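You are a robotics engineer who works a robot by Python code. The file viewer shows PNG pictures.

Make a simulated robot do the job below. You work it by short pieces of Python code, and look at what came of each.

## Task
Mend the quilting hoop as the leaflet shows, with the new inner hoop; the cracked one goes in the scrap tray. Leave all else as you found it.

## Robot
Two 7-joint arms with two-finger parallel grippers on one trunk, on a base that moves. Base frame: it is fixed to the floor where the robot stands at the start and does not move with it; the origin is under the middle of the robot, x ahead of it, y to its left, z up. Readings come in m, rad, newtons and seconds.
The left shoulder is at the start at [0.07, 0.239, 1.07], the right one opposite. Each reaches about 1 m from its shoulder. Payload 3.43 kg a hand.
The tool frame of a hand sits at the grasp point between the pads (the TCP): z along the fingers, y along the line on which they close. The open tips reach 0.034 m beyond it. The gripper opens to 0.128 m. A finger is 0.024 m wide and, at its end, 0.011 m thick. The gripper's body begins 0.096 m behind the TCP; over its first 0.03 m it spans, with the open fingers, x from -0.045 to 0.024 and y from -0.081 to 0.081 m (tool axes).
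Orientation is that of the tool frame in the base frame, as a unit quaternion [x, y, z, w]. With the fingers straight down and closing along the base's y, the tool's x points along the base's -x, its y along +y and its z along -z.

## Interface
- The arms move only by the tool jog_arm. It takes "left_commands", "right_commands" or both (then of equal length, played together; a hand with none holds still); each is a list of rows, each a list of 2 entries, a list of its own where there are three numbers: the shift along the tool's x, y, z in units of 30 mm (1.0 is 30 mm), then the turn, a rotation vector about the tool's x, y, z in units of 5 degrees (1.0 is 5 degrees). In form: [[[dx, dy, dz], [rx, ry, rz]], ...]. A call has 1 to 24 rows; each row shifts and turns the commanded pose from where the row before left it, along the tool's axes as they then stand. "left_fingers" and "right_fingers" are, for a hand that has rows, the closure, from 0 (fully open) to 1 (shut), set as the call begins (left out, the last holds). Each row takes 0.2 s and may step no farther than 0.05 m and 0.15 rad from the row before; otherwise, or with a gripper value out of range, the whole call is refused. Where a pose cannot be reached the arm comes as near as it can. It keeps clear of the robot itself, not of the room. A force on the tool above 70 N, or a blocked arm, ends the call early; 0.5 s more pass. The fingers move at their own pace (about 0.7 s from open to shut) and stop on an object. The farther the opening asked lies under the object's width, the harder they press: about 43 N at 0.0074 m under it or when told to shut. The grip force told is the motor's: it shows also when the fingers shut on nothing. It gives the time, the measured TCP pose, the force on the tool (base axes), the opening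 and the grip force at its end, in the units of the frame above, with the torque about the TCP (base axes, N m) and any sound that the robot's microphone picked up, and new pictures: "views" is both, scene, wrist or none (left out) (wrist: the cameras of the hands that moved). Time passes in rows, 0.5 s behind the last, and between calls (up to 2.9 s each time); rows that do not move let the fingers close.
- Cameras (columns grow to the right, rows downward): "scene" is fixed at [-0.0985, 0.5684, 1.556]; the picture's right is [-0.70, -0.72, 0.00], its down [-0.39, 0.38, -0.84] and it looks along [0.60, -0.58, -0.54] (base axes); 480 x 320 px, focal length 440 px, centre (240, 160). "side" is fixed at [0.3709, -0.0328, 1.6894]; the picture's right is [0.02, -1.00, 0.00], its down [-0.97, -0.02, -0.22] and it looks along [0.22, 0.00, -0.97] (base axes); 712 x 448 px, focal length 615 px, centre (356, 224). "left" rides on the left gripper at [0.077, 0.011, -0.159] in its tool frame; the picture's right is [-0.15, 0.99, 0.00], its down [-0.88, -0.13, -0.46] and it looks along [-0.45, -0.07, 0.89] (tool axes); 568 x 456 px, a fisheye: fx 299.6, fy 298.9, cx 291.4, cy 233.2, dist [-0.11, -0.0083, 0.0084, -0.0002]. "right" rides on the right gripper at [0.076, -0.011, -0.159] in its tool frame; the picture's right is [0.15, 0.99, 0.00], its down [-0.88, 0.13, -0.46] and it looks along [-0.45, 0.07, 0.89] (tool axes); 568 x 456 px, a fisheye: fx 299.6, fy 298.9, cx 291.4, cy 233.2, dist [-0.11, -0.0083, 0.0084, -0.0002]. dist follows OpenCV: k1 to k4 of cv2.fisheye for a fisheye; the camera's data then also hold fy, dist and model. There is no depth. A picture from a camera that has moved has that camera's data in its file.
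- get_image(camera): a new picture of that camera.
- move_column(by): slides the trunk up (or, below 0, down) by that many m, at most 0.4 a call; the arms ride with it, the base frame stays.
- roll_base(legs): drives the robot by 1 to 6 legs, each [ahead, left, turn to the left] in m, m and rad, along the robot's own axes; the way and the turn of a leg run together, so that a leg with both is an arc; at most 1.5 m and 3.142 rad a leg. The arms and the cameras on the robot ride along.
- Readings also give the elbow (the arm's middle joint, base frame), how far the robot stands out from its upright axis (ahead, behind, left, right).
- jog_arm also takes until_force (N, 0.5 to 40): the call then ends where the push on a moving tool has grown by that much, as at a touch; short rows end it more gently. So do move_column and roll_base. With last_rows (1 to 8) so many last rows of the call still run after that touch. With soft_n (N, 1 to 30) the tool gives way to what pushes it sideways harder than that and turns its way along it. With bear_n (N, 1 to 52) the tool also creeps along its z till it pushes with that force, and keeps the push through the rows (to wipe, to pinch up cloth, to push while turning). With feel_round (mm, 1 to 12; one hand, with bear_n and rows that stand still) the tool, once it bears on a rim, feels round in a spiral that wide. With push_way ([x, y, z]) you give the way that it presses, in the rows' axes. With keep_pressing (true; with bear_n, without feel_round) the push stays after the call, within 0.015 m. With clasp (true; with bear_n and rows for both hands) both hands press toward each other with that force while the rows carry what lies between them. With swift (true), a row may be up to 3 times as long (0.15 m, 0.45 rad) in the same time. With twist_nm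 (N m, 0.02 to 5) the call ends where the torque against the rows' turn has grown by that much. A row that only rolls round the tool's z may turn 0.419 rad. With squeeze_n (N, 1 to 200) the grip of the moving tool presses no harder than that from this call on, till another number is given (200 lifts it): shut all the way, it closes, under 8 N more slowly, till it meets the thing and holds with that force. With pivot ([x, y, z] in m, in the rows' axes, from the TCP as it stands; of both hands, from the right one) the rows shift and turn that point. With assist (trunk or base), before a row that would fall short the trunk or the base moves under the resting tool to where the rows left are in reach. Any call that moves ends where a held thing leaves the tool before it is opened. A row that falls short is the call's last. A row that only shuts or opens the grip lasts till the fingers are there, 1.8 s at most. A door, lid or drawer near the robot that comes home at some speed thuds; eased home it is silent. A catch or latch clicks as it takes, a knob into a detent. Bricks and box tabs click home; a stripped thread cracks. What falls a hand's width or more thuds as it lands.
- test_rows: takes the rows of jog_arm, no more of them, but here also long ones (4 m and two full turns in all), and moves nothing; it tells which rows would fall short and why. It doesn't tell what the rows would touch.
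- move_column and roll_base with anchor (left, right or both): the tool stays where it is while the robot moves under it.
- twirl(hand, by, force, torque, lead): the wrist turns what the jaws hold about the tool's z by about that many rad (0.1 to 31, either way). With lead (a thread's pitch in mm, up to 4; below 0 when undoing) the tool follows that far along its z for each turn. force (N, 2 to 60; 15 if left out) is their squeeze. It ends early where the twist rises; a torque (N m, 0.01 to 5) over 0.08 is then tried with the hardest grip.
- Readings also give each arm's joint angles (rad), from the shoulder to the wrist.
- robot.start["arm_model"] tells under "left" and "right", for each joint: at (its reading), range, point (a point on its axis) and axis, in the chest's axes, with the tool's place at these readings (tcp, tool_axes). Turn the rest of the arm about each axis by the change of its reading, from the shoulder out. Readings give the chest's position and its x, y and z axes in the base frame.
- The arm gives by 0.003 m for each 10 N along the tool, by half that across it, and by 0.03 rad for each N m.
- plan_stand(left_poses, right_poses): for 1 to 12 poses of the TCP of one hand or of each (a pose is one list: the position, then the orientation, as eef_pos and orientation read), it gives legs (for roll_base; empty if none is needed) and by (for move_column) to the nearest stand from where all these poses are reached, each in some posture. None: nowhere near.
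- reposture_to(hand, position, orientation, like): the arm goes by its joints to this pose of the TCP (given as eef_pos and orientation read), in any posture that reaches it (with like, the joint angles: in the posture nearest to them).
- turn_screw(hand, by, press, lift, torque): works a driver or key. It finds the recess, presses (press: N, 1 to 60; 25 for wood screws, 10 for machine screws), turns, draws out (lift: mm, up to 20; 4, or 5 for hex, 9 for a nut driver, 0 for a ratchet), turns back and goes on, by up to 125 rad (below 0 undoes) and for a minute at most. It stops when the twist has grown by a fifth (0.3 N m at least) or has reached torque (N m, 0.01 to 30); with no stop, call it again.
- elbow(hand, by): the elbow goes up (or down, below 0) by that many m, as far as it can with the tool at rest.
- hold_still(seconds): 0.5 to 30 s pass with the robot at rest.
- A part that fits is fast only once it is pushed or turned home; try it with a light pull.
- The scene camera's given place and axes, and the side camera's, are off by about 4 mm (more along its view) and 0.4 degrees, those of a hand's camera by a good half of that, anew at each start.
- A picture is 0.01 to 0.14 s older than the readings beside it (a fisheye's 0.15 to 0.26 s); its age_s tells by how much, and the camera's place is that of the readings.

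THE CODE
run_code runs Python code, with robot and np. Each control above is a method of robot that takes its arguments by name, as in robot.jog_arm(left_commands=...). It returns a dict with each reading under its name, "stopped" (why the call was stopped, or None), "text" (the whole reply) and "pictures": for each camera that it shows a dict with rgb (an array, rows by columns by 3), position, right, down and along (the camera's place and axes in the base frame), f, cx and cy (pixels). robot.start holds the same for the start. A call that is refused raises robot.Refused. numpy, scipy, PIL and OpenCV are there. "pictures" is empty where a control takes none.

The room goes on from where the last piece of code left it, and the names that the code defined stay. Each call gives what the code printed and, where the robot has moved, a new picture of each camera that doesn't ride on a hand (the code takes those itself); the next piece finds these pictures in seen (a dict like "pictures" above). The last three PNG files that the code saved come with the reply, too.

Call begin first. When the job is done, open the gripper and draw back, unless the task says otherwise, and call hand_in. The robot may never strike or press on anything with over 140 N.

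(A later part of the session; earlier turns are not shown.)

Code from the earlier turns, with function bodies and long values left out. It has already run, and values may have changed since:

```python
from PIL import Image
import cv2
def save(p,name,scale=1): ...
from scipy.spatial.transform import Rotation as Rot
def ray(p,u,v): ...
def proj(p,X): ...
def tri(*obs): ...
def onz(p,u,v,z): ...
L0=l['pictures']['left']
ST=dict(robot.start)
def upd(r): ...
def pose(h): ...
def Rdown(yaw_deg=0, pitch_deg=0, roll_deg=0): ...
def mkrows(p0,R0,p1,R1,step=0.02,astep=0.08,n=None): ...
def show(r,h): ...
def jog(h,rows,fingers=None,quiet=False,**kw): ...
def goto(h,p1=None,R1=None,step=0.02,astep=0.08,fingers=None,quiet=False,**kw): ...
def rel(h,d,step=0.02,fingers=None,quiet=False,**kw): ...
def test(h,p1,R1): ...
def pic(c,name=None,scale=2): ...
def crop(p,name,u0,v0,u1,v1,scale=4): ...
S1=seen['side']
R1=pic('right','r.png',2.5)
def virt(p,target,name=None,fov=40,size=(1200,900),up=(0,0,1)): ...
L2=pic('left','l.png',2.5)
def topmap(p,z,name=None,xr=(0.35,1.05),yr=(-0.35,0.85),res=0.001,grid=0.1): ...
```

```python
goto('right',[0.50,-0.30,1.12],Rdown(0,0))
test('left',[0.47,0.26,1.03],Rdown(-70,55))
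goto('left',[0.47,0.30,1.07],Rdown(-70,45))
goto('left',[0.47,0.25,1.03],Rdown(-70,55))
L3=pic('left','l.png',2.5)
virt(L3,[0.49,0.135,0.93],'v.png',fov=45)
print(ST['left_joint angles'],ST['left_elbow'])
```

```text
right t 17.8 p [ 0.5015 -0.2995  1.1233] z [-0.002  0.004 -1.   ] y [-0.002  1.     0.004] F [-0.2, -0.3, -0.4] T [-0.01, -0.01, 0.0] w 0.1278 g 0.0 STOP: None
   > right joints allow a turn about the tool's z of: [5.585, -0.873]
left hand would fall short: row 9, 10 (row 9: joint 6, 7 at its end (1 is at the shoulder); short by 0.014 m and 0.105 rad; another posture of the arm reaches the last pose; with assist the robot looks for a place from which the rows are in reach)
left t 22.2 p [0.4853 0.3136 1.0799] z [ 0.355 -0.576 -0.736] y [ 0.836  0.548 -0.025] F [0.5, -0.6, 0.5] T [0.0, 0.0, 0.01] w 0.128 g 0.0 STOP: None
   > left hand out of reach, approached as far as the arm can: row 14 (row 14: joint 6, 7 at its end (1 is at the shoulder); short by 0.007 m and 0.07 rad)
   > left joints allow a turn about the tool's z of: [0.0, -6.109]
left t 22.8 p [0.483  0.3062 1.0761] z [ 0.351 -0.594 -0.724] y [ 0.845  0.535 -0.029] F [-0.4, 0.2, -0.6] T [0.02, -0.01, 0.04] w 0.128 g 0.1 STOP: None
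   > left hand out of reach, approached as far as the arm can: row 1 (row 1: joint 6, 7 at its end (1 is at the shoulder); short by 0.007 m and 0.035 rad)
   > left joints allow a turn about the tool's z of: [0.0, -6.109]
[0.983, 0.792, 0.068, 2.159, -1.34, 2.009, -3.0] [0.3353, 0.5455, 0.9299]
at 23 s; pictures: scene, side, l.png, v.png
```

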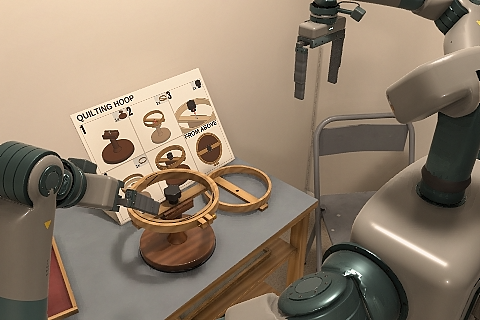

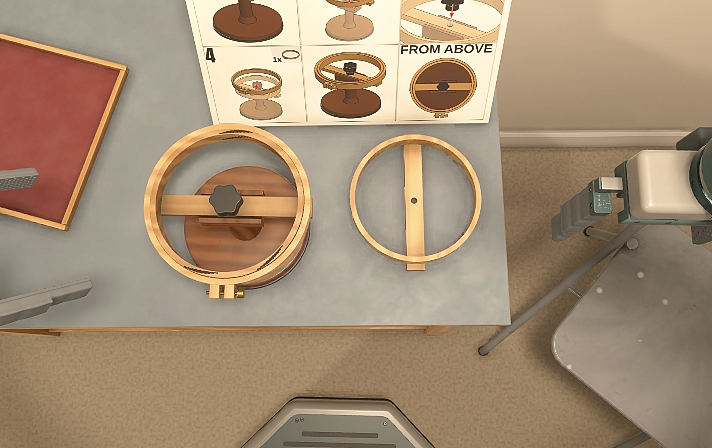

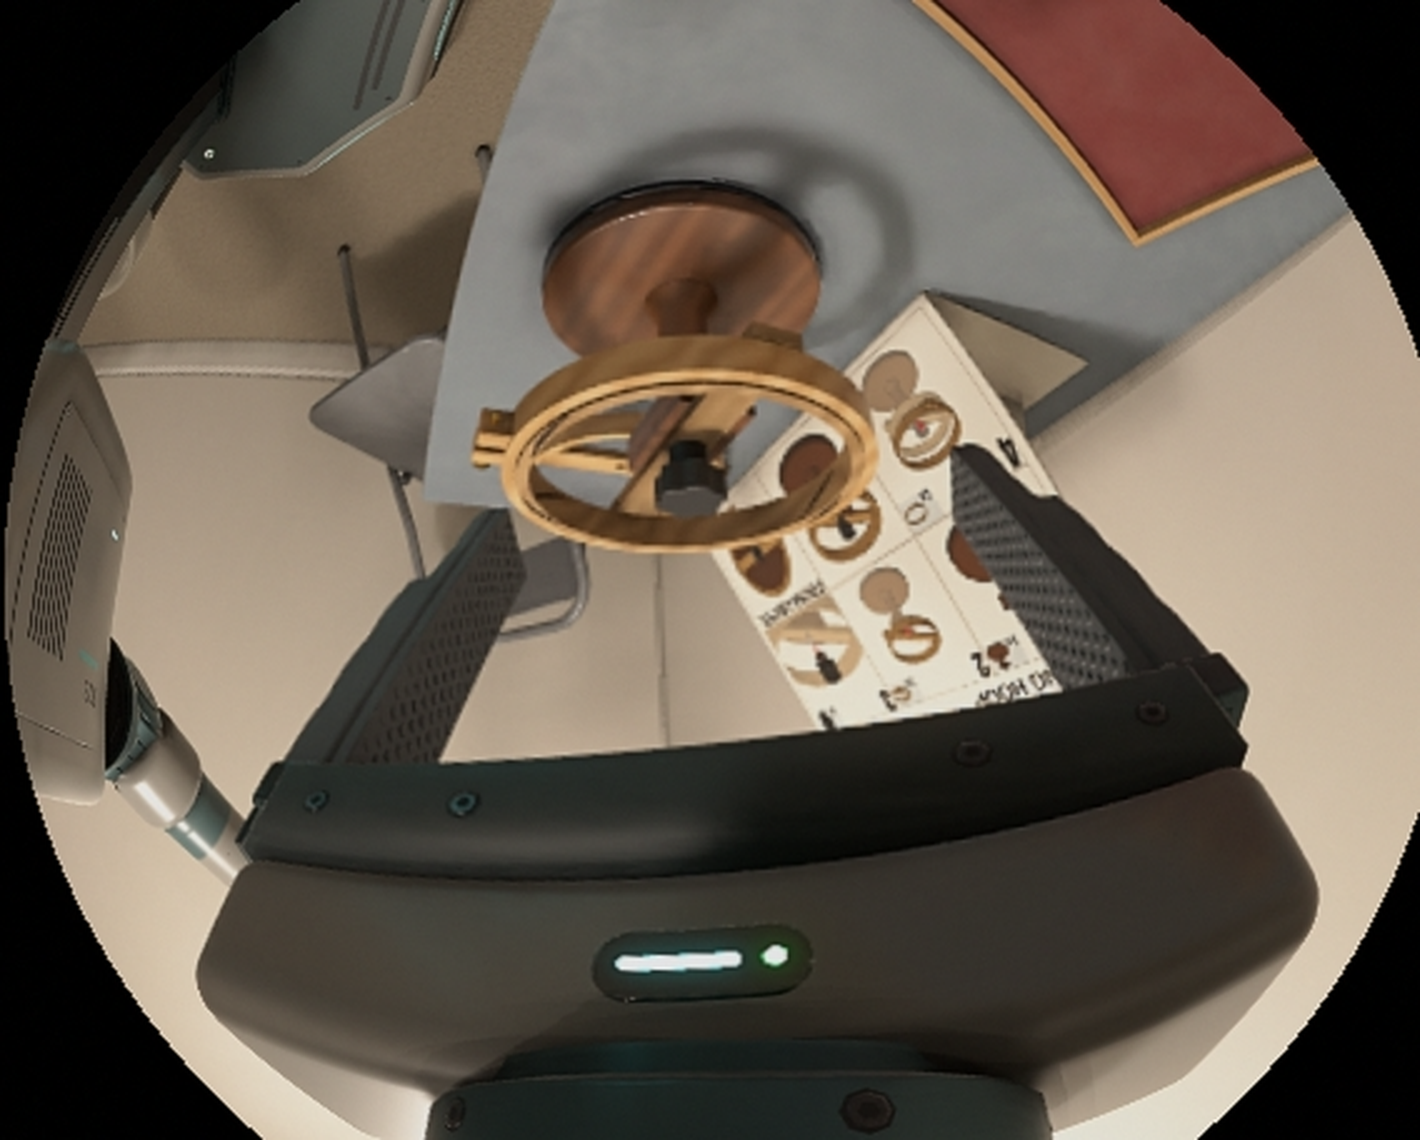

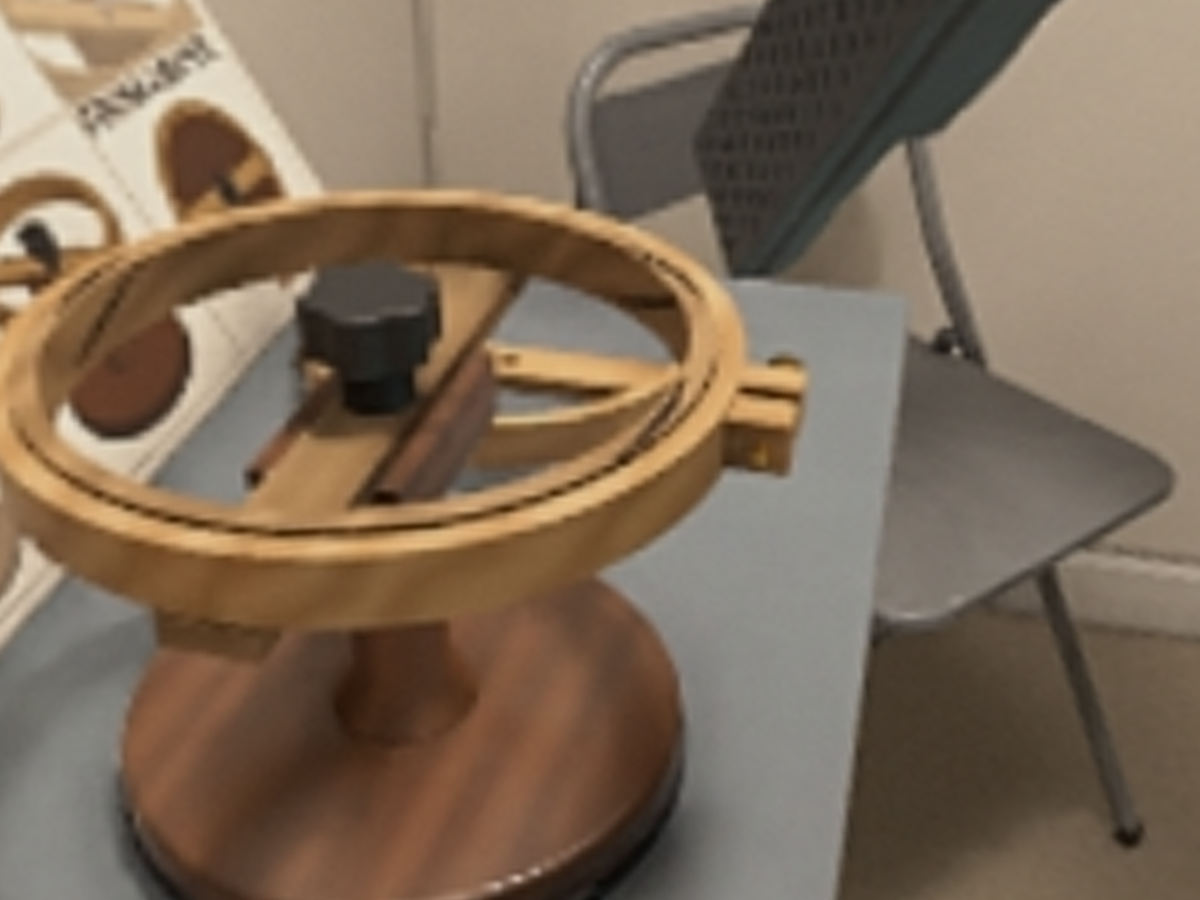

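```python
test('left',[0.47,0.30,1.12],Rdown(0,0))
goto('left',[0.47,0.30,1.12],Rdown(0,0))
print(ST['left_joint angles'],ST['left_elbow'])
```

```text
every row is in reach
left t 26.5 p [0.4699 0.2999 1.1191] z [ 0.004 -0.    -1.   ] y [0.01 1.   0.  ] F [0.0, 0.5, 0.0] T [-0.03, -0.01, -0.01] w 0.128 g 0.0 STOP: None
   > left joints allow a turn about the tool's z of: [0.873, -5.411]
[2.155, 0.937, -1.506, 1.939, -1.033, 1.923, -2.04] [0.2995, 0.5659, 1.2253]
at 26 s; pictures: scene, side
```

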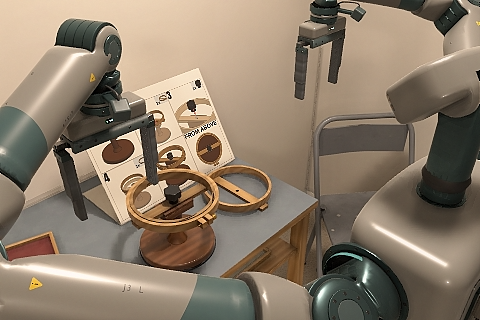

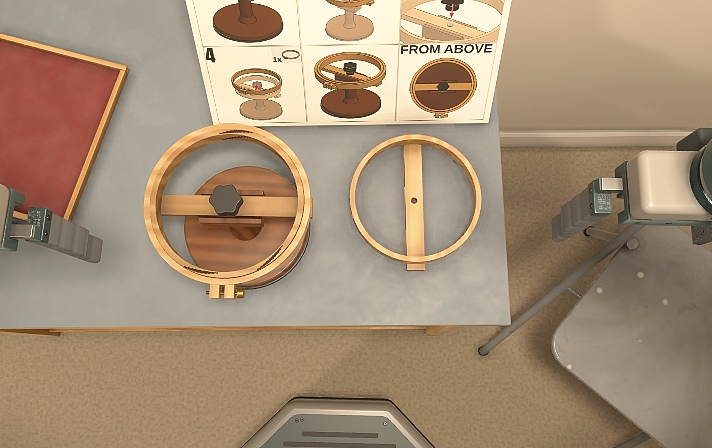

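```python
VL=[]
def snap(h,store=None,name=None,scale=2):
    r=upd(robot.hold_still(seconds=0.5))
    p=pic(h,name,scale); p['tcp'],p['R']=pose(h)
    if store is not None: store.append(p)
    return p
def safe_goto(h,p1,R1,**kw):
    p0,R0=pose(h)
    n=min(24,max(2,len(mkrows(p0,R0,np.array(p1,float),R1))))
    t=robot.test_rows(**{h+'_commands':mkrows(p0,R0,np.array(p1,float),R1,n=n)})['text']
    if 'every row is in reach' not in t:
        print('NOT MOVED:',t); raise RuntimeError('reach')
    return goto(h,p1,R1,**kw)
safe_goto('left',[0.47,0.14,1.06],Rdown(0,0),quiet=True)
safe_goto('left',[0.45,0.135,1.01],Rdown(0,0)); a=snap('left',VL)
virt(a,[0.47,0.135,0.94],'a.png',fov=35)
safe_goto('left',[0.45,0.135,1.05],Rdown(0,0),quiet=True)
safe_goto('left',[0.60,0.135,1.05],Rdown(0,0)); b=snap('left',VL,'b.png')
safe_goto('left',[0.56,0.16,1.05],Rdown(90,0)); c=snap('left',VL,'c.png')
print(ST['left_joint angles'],ST['left_elbow'])
```

```text
left t 30.3 p [0.4487 0.1341 1.0085] z [-0.004 -0.002 -1.   ] y [-0.008  1.    -0.002] F [0.2, 0.9, 0.1] T [-0.04, 0.02, -0.03] w 0.128 g 0.0 STOP: None
   > left joints allow a turn about the tool's z of: [1.396, -5.236]
left t 34.1 p [0.6013 0.1351 1.0509] z [-0.    -0.002 -1.   ] y [ 0.002  1.    -0.002] F [0.4, 0.1, -0.1] T [0.0, 0.01, 0.0] w 0.128 g 0.1 STOP: None
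   > left joints allow a turn about the tool's z of: [1.047, -5.411]
left t 39.2 p [0.5571 0.1584 1.0511] z [-0.003  0.    -1.   ] y [-1.     0.     0.003] F [-0.2, -0.5, 0.4] T [-0.01, 0.0, 0.02] w 0.128 g 0.2 STOP: None
   > left joints allow a turn about the tool's z of: [2.618, -3.84]
[2.21, 0.579, -1.881, 1.778, -1.045, 1.531, -0.466] [0.3788, 0.446, 1.2868]
at 40 s; pictures: scene, side, a.png, b.png, c.png
```

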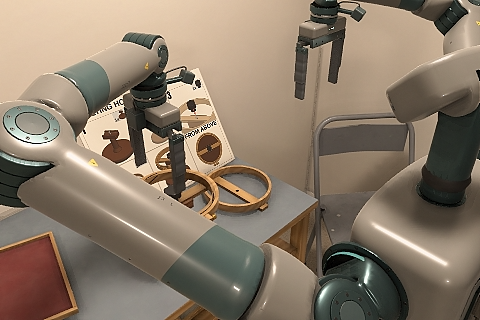

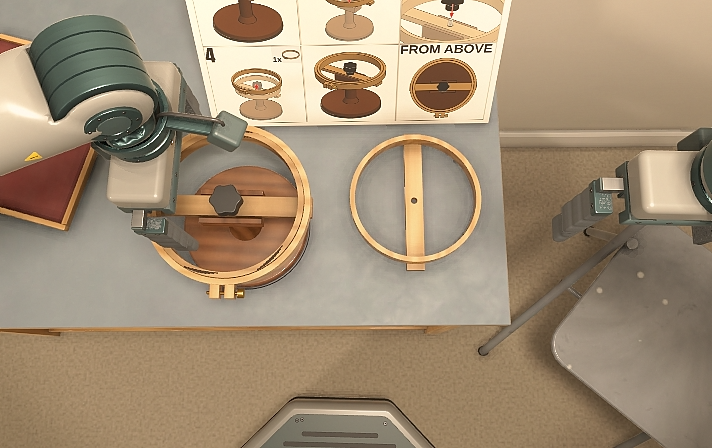

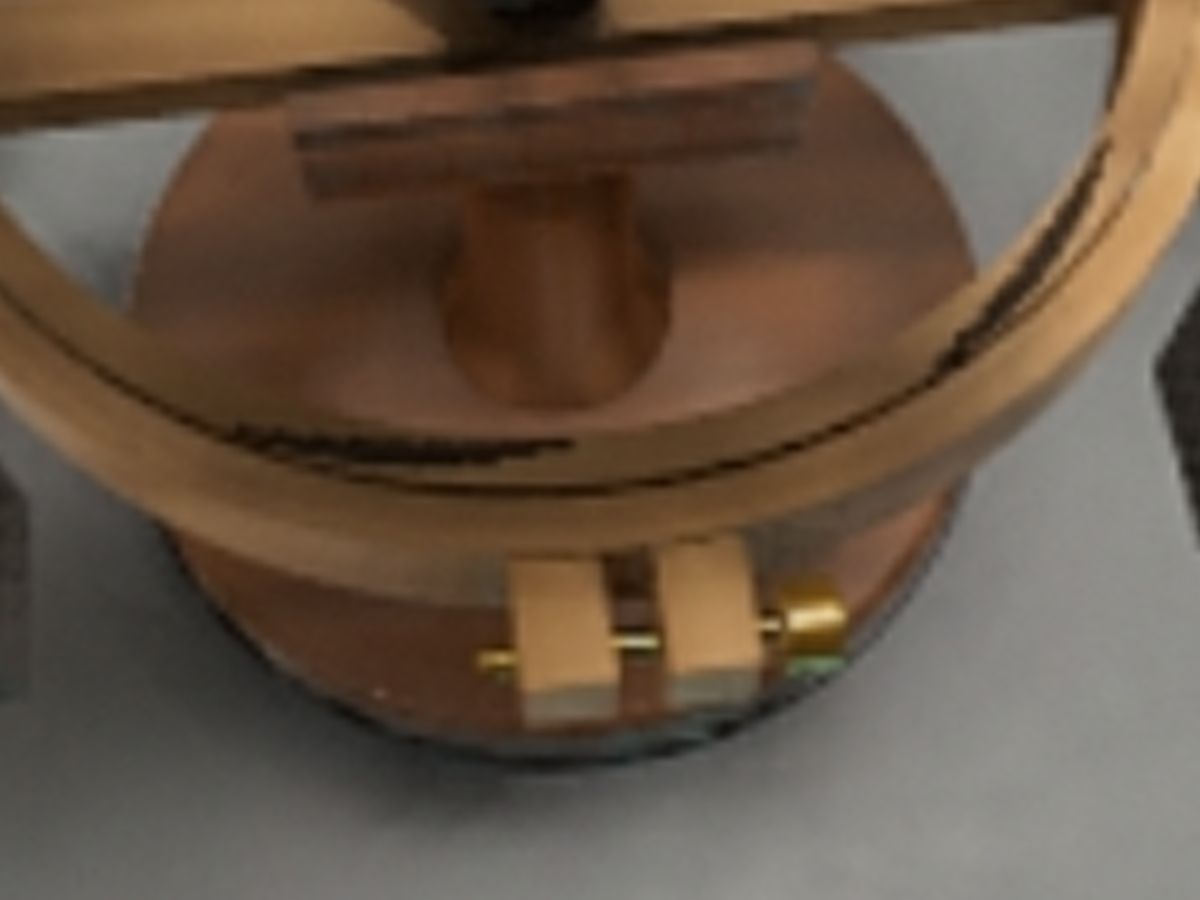

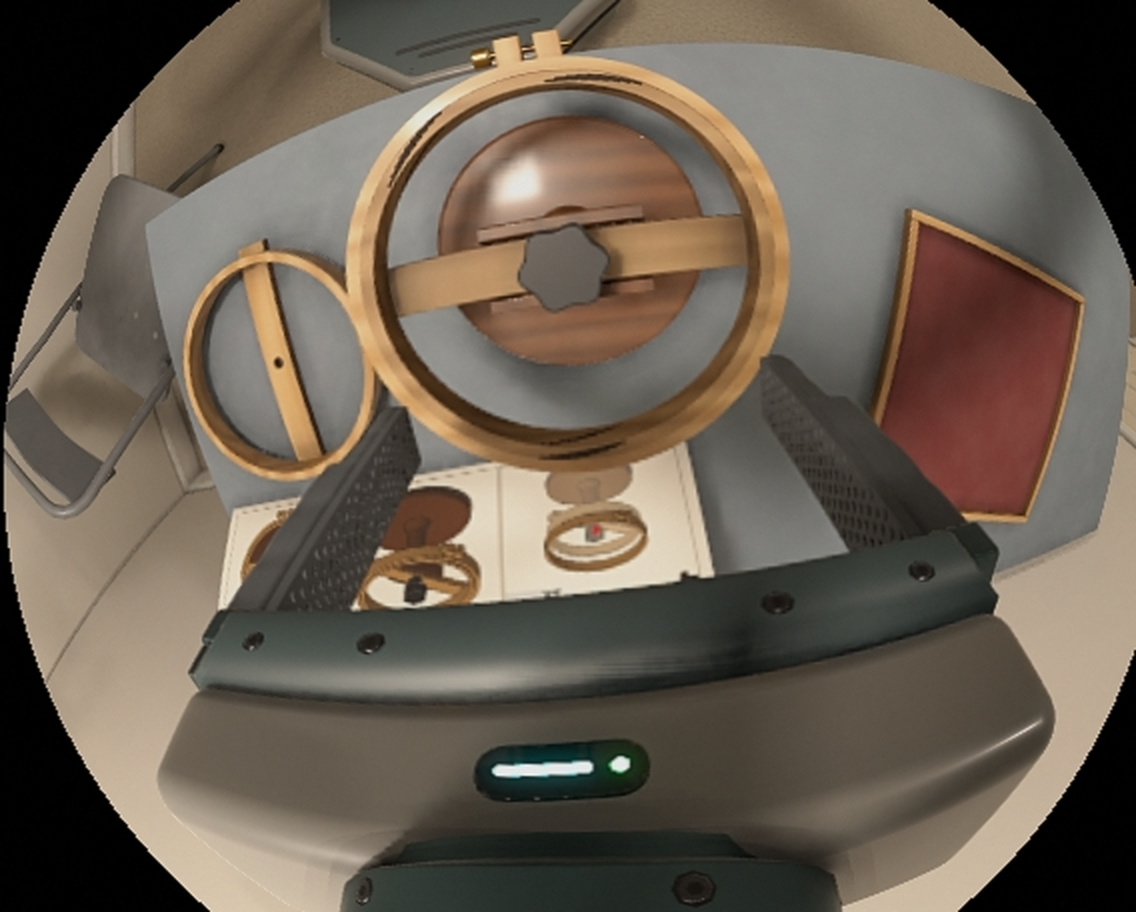

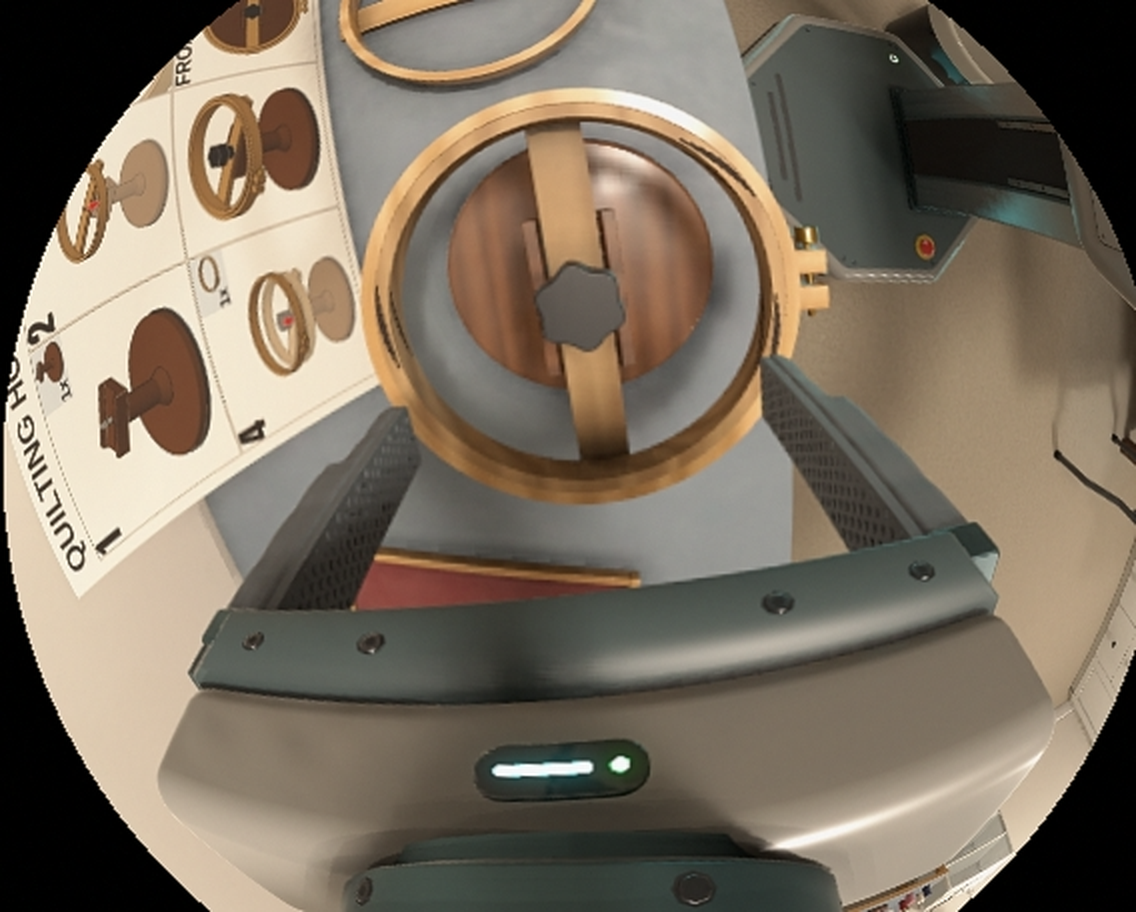

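```python
safe_goto('left',[0.53,0.135,1.05],Rdown(175,0)); d=snap('left',VL,'a.png')
print(ST['left_joint angles'],ST['left_elbow'])
safe_goto('left',[0.56,0.05,1.05],Rdown(90,0),astep=0.12,quiet=True)
safe_goto('left',[0.60,-0.06,1.05],Rdown(90,0)); e=snap('left',VL,'b.png')
print(ST['left_joint angles'],ST['left_elbow'])
safe_goto('left',[0.60,-0.06,1.05],Rdown(0,0),astep=0.12); f_=snap('left',VL,'c.png')
print(ST['left_joint angles'],ST['left_elbow'])
```

```text
left t 44.0 p [0.5295 0.134  1.0527] z [ 0.002  0.002 -1.   ] y [-0.09  -0.996 -0.002] F [0.2, -0.4, -0.5] T [0.0, -0.01, 0.01] w 0.128 g 0.1 STOP: None
   > left joints allow a turn about the tool's z of: [4.189, -2.269]
[2.424, 0.478, -2.147, 1.859, -0.874, 1.312, 0.974] [0.3431, 0.4127, 1.3557]
left t 49.3 p [ 0.5974 -0.0606  1.0481] z [-0.003  0.    -1.   ] y [-1.     0.     0.003] F [-0.5, 0.6, 1.0] T [0.01, 0.02, 0.02] w 0.128 g 0.1 STOP: None
   > left joints allow a turn about the tool's z of: [2.618, -3.84]
[2.119, 0.084, -1.819, 1.353, -0.998, 1.515, -0.386] [0.4401, 0.2439, 1.2858]
left t 53.3 p [ 0.602  -0.0593  1.0482] z [ 0.004  0.004 -1.   ] y [-0.     1.     0.004] F [0.1, -0.3, -0.9] T [-0.02, 0.01, -0.03] w 0.128 g 0.0 STOP: None
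   > left joints allow a turn about the tool's z of: [1.047, -5.411]
[1.979, 0.099, -1.597, 1.342, -1.187, 1.677, -1.88] [0.4654, 0.2509, 1.2399]
at 54 s; pictures: scene, side, a.png, b.png, c.png
```

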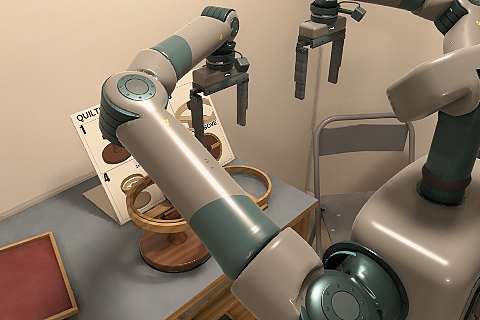

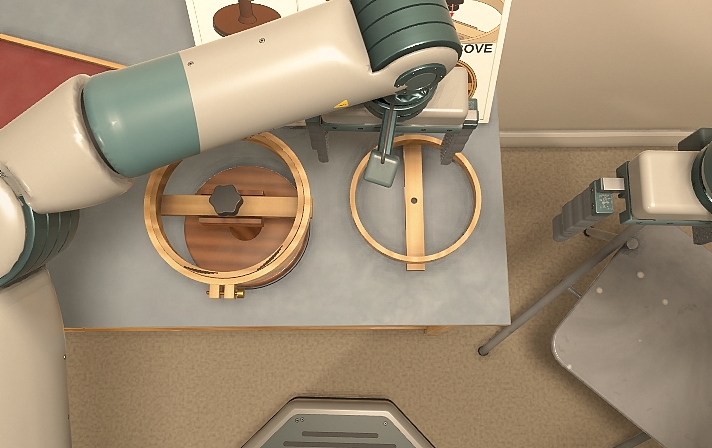

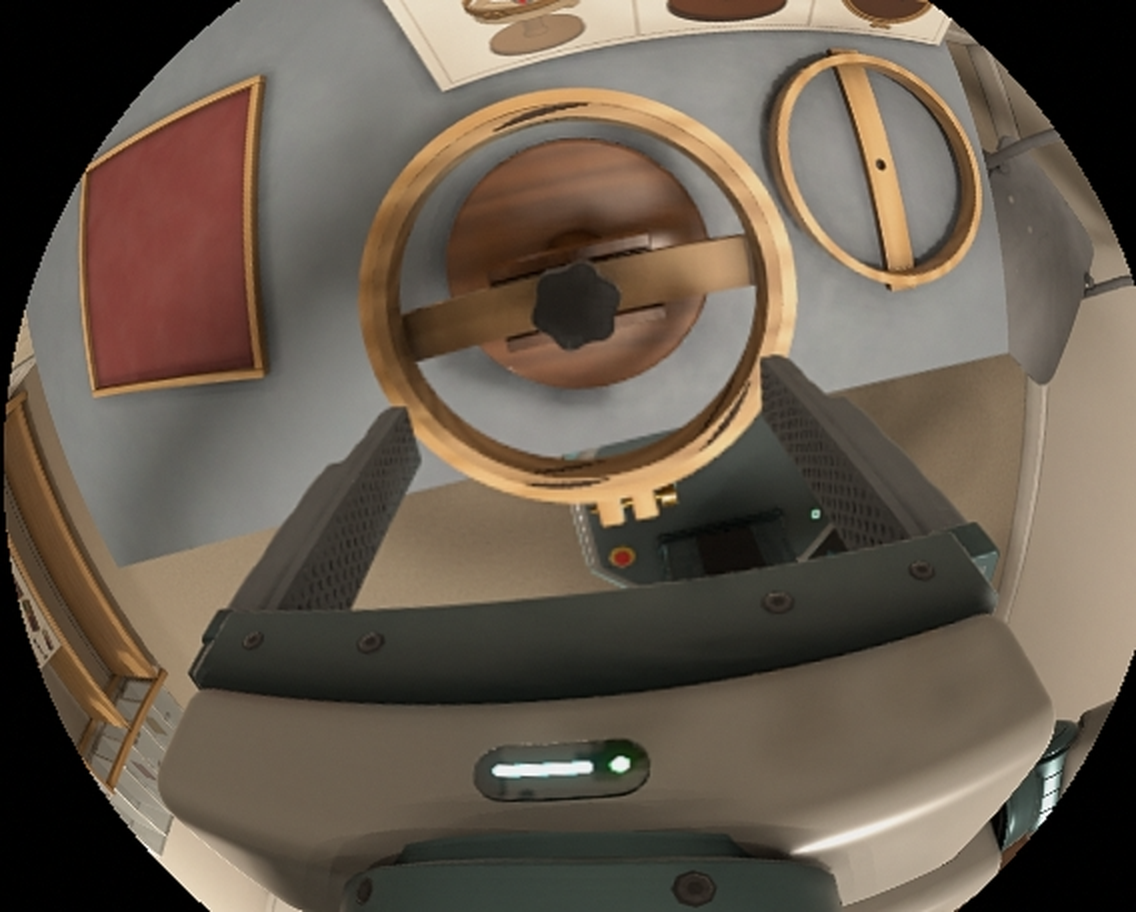

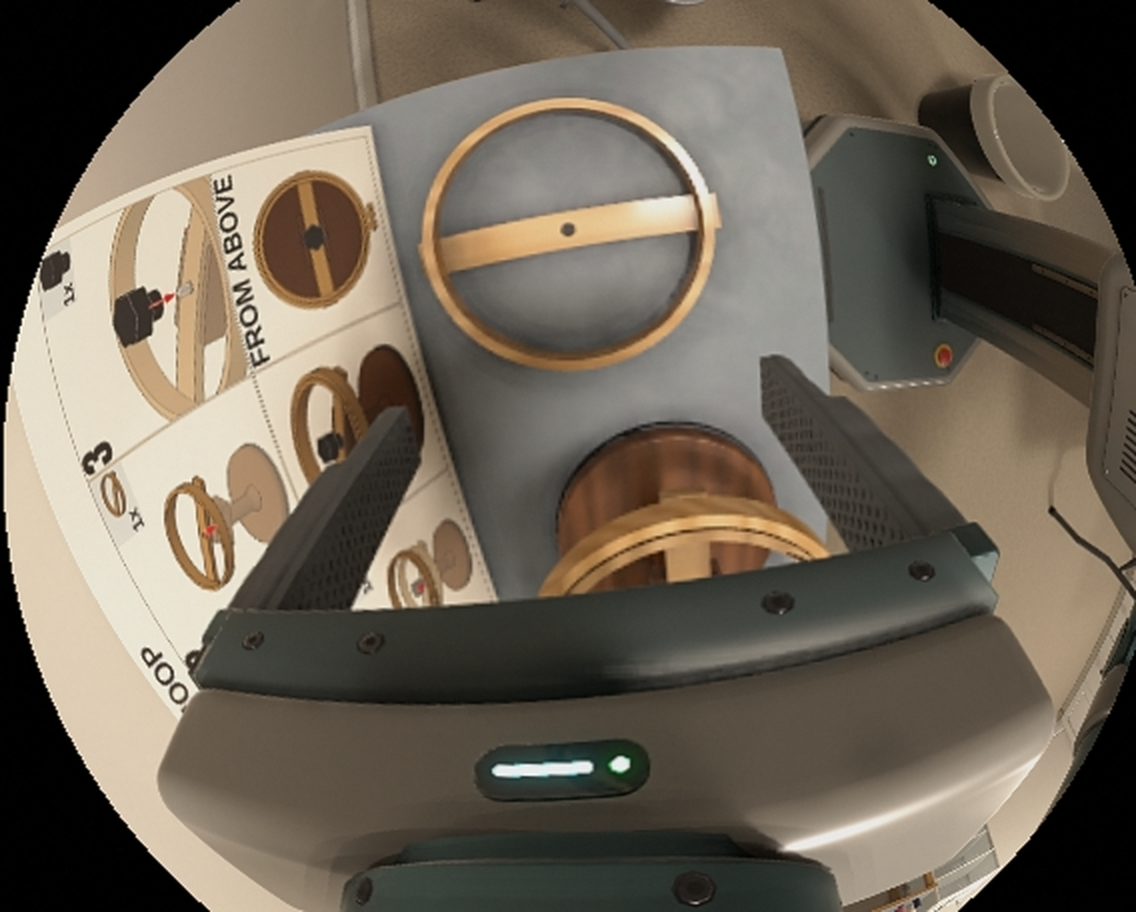

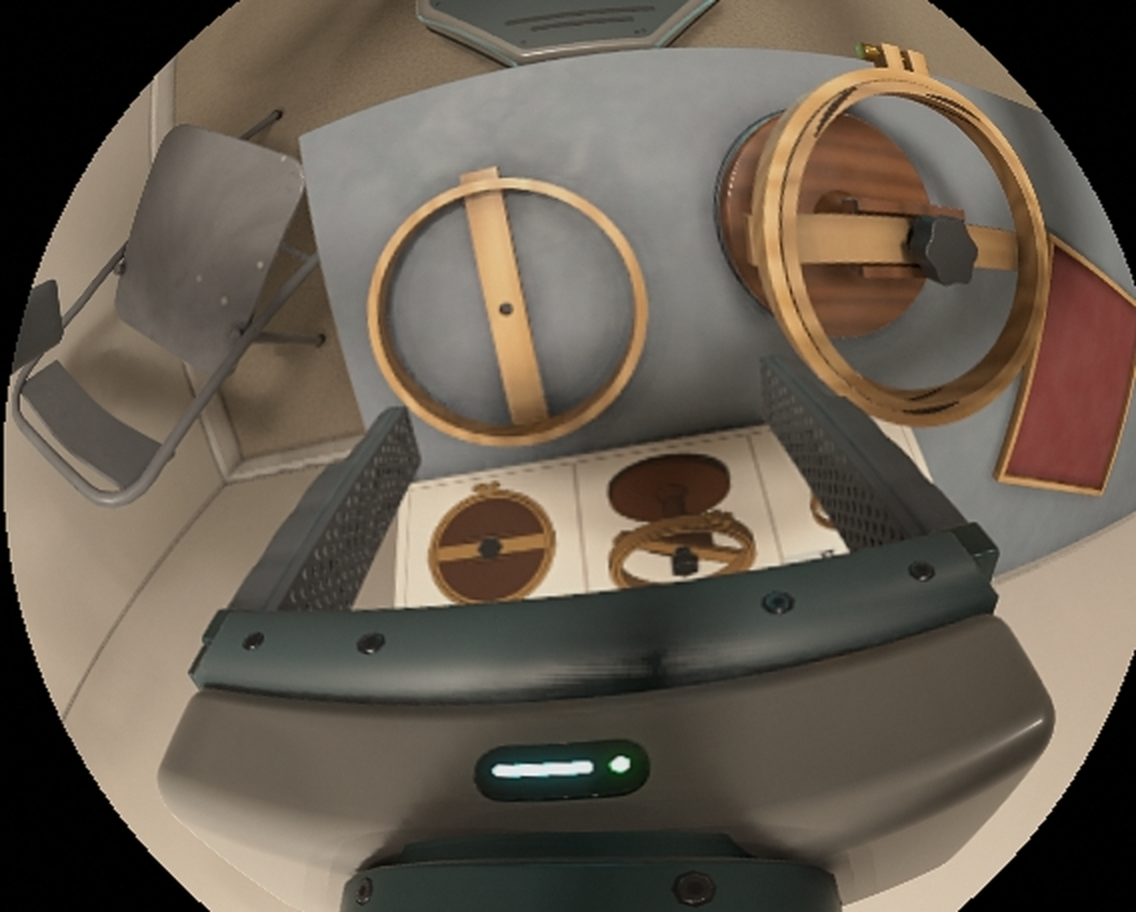

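```python
from scipy.optimize import least_squares
def corr(p,c):
    # c: 3 shift (cam axes), 3 rotvec (cam axes)
    M=np.stack([p['right'],p['down'],p['along']],1)
    M2=M@Rot.from_rotvec(c[3:6]).as_matrix()
    q=dict(p);q['position']=np.array(p['position'])+M@c[:3];q['right'],q['down'],q['along']=M2[:,0],M2[:,1],M2[:,2]
    return q
obs={'hole':[(L0,296,483),(VL[1],278,363),(VL[3],880,164),(VL[4],568,230),(VL[5],506,309)],
'knob':[(L0,586,494),(VL[1],563,268),(VL[2],580,307),(VL[3],576,305),(VL[5],950,251)],
'tc':[(L0,144,323),(VL[1],146,223),(VL[3],1008,352),(VL[4],780,48),(VL[5],300,138)],
'trayNR':[(L0,923,333),(VL[1],911,209),(VL[3],269,375),(L2,727/1.25,102/1.25)],
'trayFR':[(VL[3],262,75),(VL[5],997,481),(L2,685/1.25,427/1.25)],
'lBL':[(L0,689,554),(VL[1],687,443),(VL[3],443,90),(L2,477/1.25,366/1.25),(L3,924/1.25,293/1.25)],
'lBR':[(VL[1],232,508),(VL[3],938,43),(VL[4],371,126)]}
keys=list(obs)
X0=[tri(*[(p,u/2,v/2) for p,u,v in obs[k]]) for k in keys]
for k,x in zip(keys,X0):print(k,x)
def res(x):
    c=x[:6];out=[c[:3]/0.003*0.5,c[3:]/0.005*0.5]
    for i,k in enumerate(keys):
        for p,u,v in obs[k]:
            out.append(proj(corr(p,c),x[6+3*i:9+3*i])[0]-[u/2,v/2])
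    return np.concatenate(out)
s=least_squares(res,np.r_[np.zeros(6),np.concatenate([x[0] for x in X0])],loss='soft_l1',x_scale=0.001)
print(s.x[:6]);print(dict(zip(keys,s.x[6:].reshape(-1,3))));print(s.fun[6:].reshape(-1,2).round(1).tolist())
cL=s.x[:6].copy()
```

```text
hole (array([ 0.6   , -0.1102,  0.8078]), [0.0003, 0.0008, 0.0011, 0.0003, 0.0003])
knob (array([0.5555, 0.133 , 0.9617]), [0.0007, 0.0007, 0.0008, 0.0015, 0.0011])
tc (array([ 0.4237, -0.2485,  0.796 ]), [0.0012, 0.0017, 0.0025, 0.0008, 0.0019])
trayNR (array([0.5447, 0.3977, 0.8068]), [0.0017, 0.0026, 0.0047, 0.0057])
trayFR (array([0.8033, 0.3318, 0.8128]), [0.0053, 0.001, 0.0063])
lBL (array([0.7123, 0.1942, 0.8085]), [0.0038, 0.0065, 0.0053, 0.0047, 0.0029])
lBR (array([ 0.7249, -0.2226,  0.8049]), [0.0011, 0.0012, 0.0003])
[-0.      0.0054 -0.0098  0.0037 -0.0019 -0.002 ]
{'hole': array([ 0.6003, -0.1117,  0.8163]), 'knob': array([0.5555, 0.1328, 0.9712]), 'tc': array([ 0.4231, -0.2513,  0.8046]), 'trayNR': array([0.5432, 0.3989, 0.813 ]), 'trayFR': array([0.8029, 0.3324, 0.8201]), 'lBL': array([0.7128, 0.1941, 0.8105]), 'lBR': array([ 0.7269, -0.2245,  0.8129])}
[[0.4, -0.1], [0.3, 0.3], [0.3, 0.2], [0.6, -0.3], [0.1, 0.6], [0.5, 0.6], [-0.2, 0.3], [0.5, -0.8], [-0.7, 0.1], [-0.4, -0.4], [0.0, -0.4], [0.0, 0.9], [-0.0, -0.1], [0.1, 0.1], [-0.1, -0.2], [0.5, -0.0], [-1.5, 0.4], [-0.8, 0.0], [-0.2, -0.5], [-0.5, -0.2], [0.1, 0.4], [-0.4, -0.8], [-0.1, 0.3], [-2.3, -5.0], [-0.6, -0.3], [0.4, -0.7], [1.1, 0.9], [0.8, 1.1], [0.0, 0.7], [0.2, -0.2]]
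at 54 s; pictures: none, as the robot has not moved
```

```python
obs['lBL']=[o for i,o in enumerate(obs['lBL']) if i!=1]
def res(x):
    c=x[:6];out=[c[:3]/0.002,c[3:]/0.004]
    for i,k in enumerate(keys):
        for p,u,v in obs[k]:
            out.append((proj(corr(p,c),x[6+3*i:9+3*i])[0]-[u/2,v/2])/0.8)
    return np.concatenate(out)
s=least_squares(res,np.r_[np.zeros(6),np.concatenate([x[0] for x in X0])],loss='linear',x_scale=0.001)
print(s.x[:6]);print(dict(zip(keys,s.x[6:].reshape(-1,3))));print(s.fun[6:].reshape(-1,2).round(1).tolist())
cL=s.x[:6].copy()
from scipy.ndimage import map_coordinates, gaussian_filter1d
def samp(p,X):
    m=proj(p,X)-0.5
    return np.stack([map_coordinates(p['rgb'][...,k].astype(float),[m[:,1],m[:,0]],order=1,mode='nearest') for k in range(3)],1)
def edgepts(p,c,R,angs,w=0.004,sign=-1,minc=6):
    # wood-ness (R-B) step along the radius at height c[2]; returns pixel points
    out=[];rs=np.arange(-w,w,0.0001)
    for a in np.radians(angs):
        X=np.array(c)+np.outer(R+rs,[np.cos(a),np.sin(a),0])
        s_=samp(p,X);g=np.gradient(gaussian_filter1d(s_[:,0]-s_[:,2],4))*sign*10
        i=np.argmax(g)
        if g[i]>minc and 3<i<len(rs)-4: out.append(proj(p,X[i])[0])
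    return np.array(out)
def fitcircle(views,c,R,angs=np.arange(0,360,4),sign=-1,w=0.004,fixz=False,fixR=False,it=2):
    x=np.r_[c,R]
    for _ in range(it):
        rays=[]
        for j,p in enumerate(views):
            for u,v in edgepts(p,x[:3],x[3],angs,w,sign): rays.append(np.r_[np.concatenate(ray(p,u,v)),j])
        rays=np.array(rays)
        def rr(y):
            P=rays[:,:3]+rays[:,3:6]*((y[2]-rays[:,2])/rays[:,5])[:,None]
            return np.r_[np.hypot(P[:,0]-y[0],P[:,1]-y[1])-y[3],(y[2]-c[2])*(100 if fixz else 0),(y[3]-R)*(100 if fixR else 0)]*1000
        s=least_squares(rr,x,loss='cauchy',f_scale=0.4,x_scale=0.001);x=s.x
    return x,len(rays),round(float(np.median(abs(s.fun))),2)
VC=[corr(p,cL) for p in VL]
print('outer top',fitcircle([VC[1],VC[2],VC[3]],[0.5555,0.133,0.95],0.101,w=0.006,it=3))
print('inner bottom',fitcircle([VC[1],VC[2],VC[3]],[0.5555,0.133,0.93],0.085,sign=1,w=0.006,it=3))
print('new top',fitcircle([VC[4],VC[5]],[0.6,-0.111,0.83],0.093,w=0.006,it=3))
print('new bottom',fitcircle([VC[4],VC[5]],[0.6,-0.111,0.81],0.085,sign=1,w=0.006,it=3))
topmap(VC[1],0.95,'a.png',xr=(0.42,0.68),yr=(0.0,0.27),res=0.00025,grid=0.02);
topmap(VC[2],0.93,'b.png',xr=(0.42,0.68),yr=(0.0,0.27),res=0.00025,grid=0.02);
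```

```text
[ 0.      0.0029 -0.0059  0.0027 -0.0027 -0.0006]
{'hole': array([ 0.6001, -0.1118,  0.8118]), 'knob': array([0.5555, 0.1328, 0.9664]), 'tc': array([ 0.4226, -0.2511,  0.7998]), 'trayNR': array([0.544 , 0.3989, 0.8093]), 'trayFR': array([0.8036, 0.3318, 0.8166]), 'lBL': array([0.7118, 0.1931, 0.8081]), 'lBR': array([ 0.7264, -0.2248,  0.8083])}
[[0.6, -0.1], [0.4, 0.5], [0.5, 0.1], [1.0, -0.4], [0.1, 0.6], [0.8, 0.8], [-0.3, 0.5], [0.6, -0.8], [-0.8, 0.2], [-0.6, -0.7], [0.2, -0.5], [0.1, 1.1], [-0.1, -0.3], [0.3, 0.1], [-0.2, -0.4], [1.0, 0.5], [-1.6, 0.8], [-1.3, -0.0], [-0.6, -1.6], [-1.0, -0.6], [0.3, 0.8], [-0.8, -1.6], [-0.3, 0.6], [-0.4, -0.1], [-0.9, -1.6], [0.8, 0.2], [1.1, 1.3], [0.1, 0.9], [0.5, -0.4]]
outer top (array([0.5551, 0.1327, 0.9572, 0.1026]), 246, 0.42)
inner bottom (array([0.5554, 0.1328, 0.9339, 0.0892]), 257, 0.5)
new top (array([ 0.6004, -0.1119,  0.8316,  0.0955]), 171, 0.28)
new bottom (array([ 0.6017, -0.1128,  0.8016,  0.091 ]), 163, 1.0)
at 54 s; pictures: a.png, b.png
```

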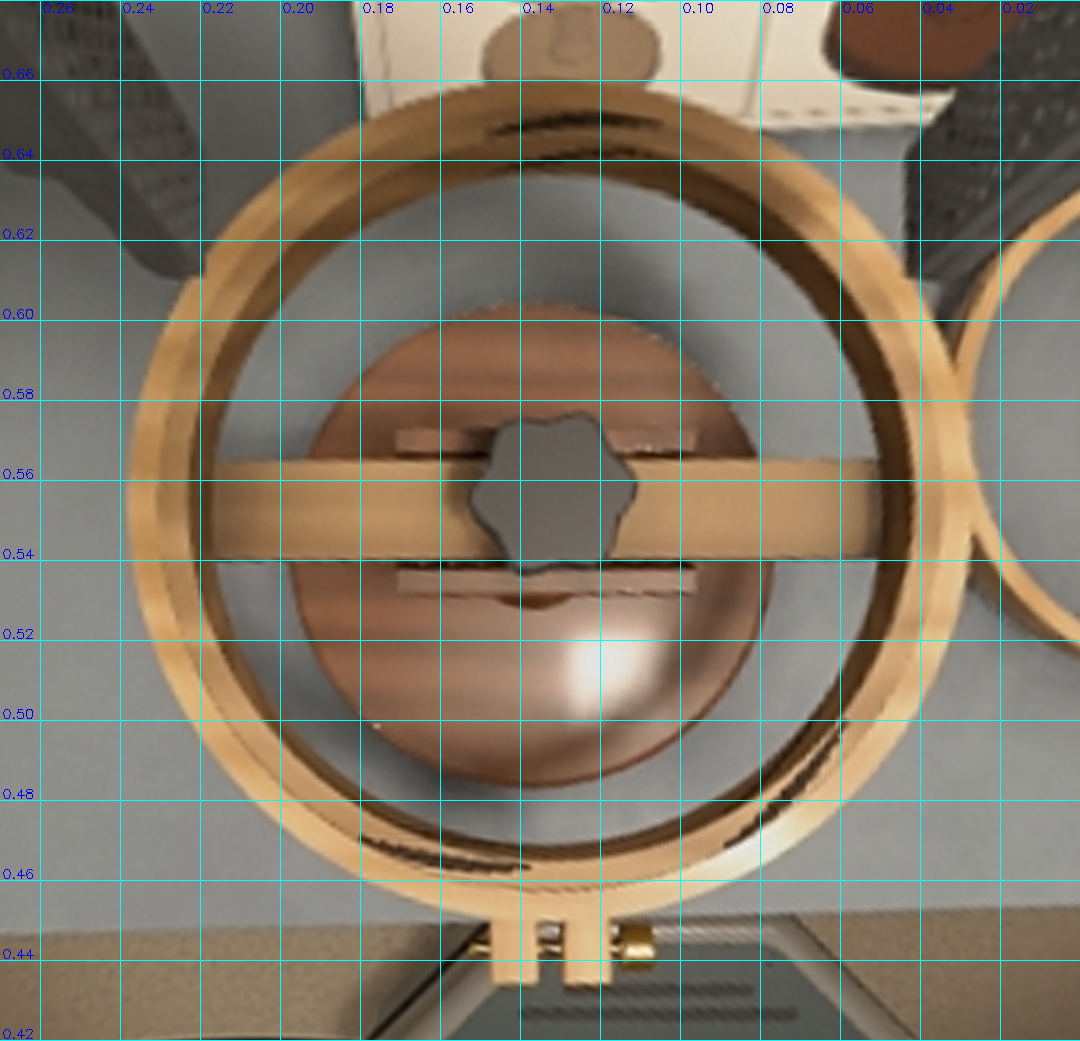

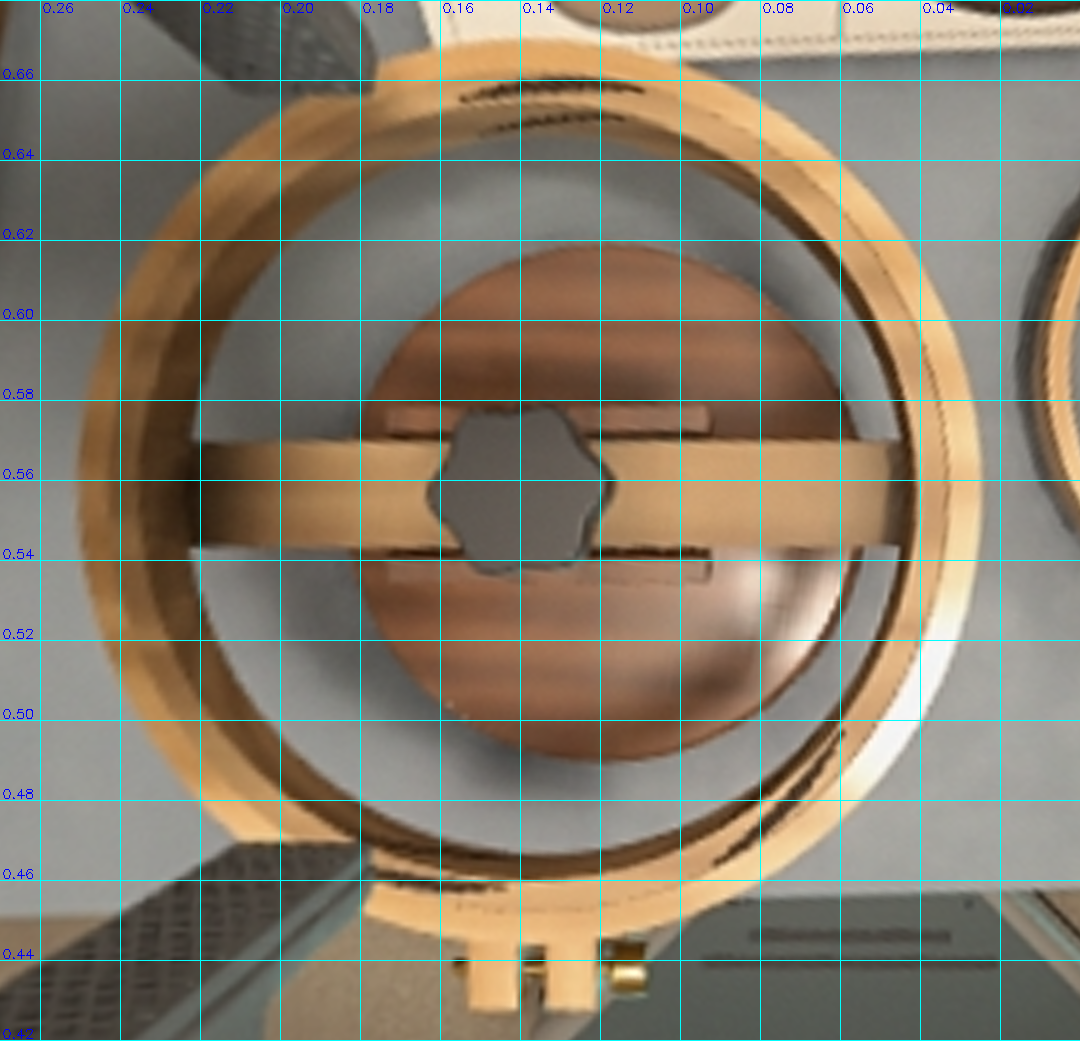

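```python
safe_goto('left',[0.50,0.31,1.06],Rdown(0,0),fingers=1.0,step=0.03)
safe_goto('left',[0.48,0.34,0.86],Rdown(0,0))
print(ST['left_joint angles'],ST['left_elbow'])
r=rel('left',[0,0,-0.012],step=0.002,until_force=3)
if not r['stopped']: r=rel('left',[0,0,-0.024],step=0.001,until_force=3)
r=upd(robot.hold_still(seconds=0.5));show(r,'left')
a=pic('left','a.png')
rel('left',[0,0,0.03])
```

```text
left t 57.1 p [0.4988 0.3104 1.0571] z [ 0.004 -0.002 -1.   ] y [ 0.     1.    -0.002] F [-0.1, 0.0, -0.3] T [0.01, 0.0, -0.01] w 0.0 g 33.3 STOP: None
   > left joints allow a turn about the tool's z of: [0.873, -5.411]
left t 60.2 p [0.4818 0.3381 0.8624] z [-0.004 -0.    -1.   ] y [-0.004  1.     0.   ] F [-0.7, -0.4, 0.4] T [0.0, 0.01, -0.03] w 0.0 g 33.6 STOP: None
   > left joints allow a turn about the tool's z of: [0.873, -5.061]
[1.751, 1.129, -1.709, 2.176, -1.492, 1.546, -2.098] [0.2799, 0.6122, 1.1054]
left t 62.1 p [0.4795 0.3392 0.8516] z [-0.004 -0.    -1.   ] y [-0.004  1.     0.   ] F [0.1, -0.6, -0.2] T [-0.02, 0.02, -0.01] w 0.0 g 34.1 STOP: None
   > left joints allow a turn about the tool's z of: [0.873, -5.061]
left t 66.5 p [0.4785 0.3387 0.8341] z [-0.004 -0.    -1.   ] y [-0.004  1.     0.   ] F [0.1, 0.4, -0.3] T [-0.01, 0.02, -0.05] w 0.0 g 33.7 STOP: stopped in row 20 (left hand): the force on the tool changed by as much as was asked; the commanded pose now lies on the row's line, as far along as the tool got
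   > left joints allow a turn about the tool's z of: [0.873, -5.061]
   > stopped in row 20 (left hand): the force on the tool changed by as much as was asked; the commanded pose now lies on the row's line, as far along as the tool got
left t 67.0 p [0.4786 0.3388 0.8341] z [-0.004 -0.    -1.   ] y [-0.004  1.     0.   ] F [0.3, 0.0, -0.5] T [0.01, -0.02, 0.0] w 0.0 g 33.6 STOP: None
left t 67.9 p [0.4799 0.3379 0.8641] z [-0.002 -0.    -1.   ] y [-0.004  1.     0.   ] F [0.4, -0.1, -0.5] T [0.02, -0.03, 0.02] w 0.0 g 33.1 STOP: None
   > left joints allow a turn about the tool's z of: [0.873, -5.061]
at 68 s; pictures: scene, side, a.png
```

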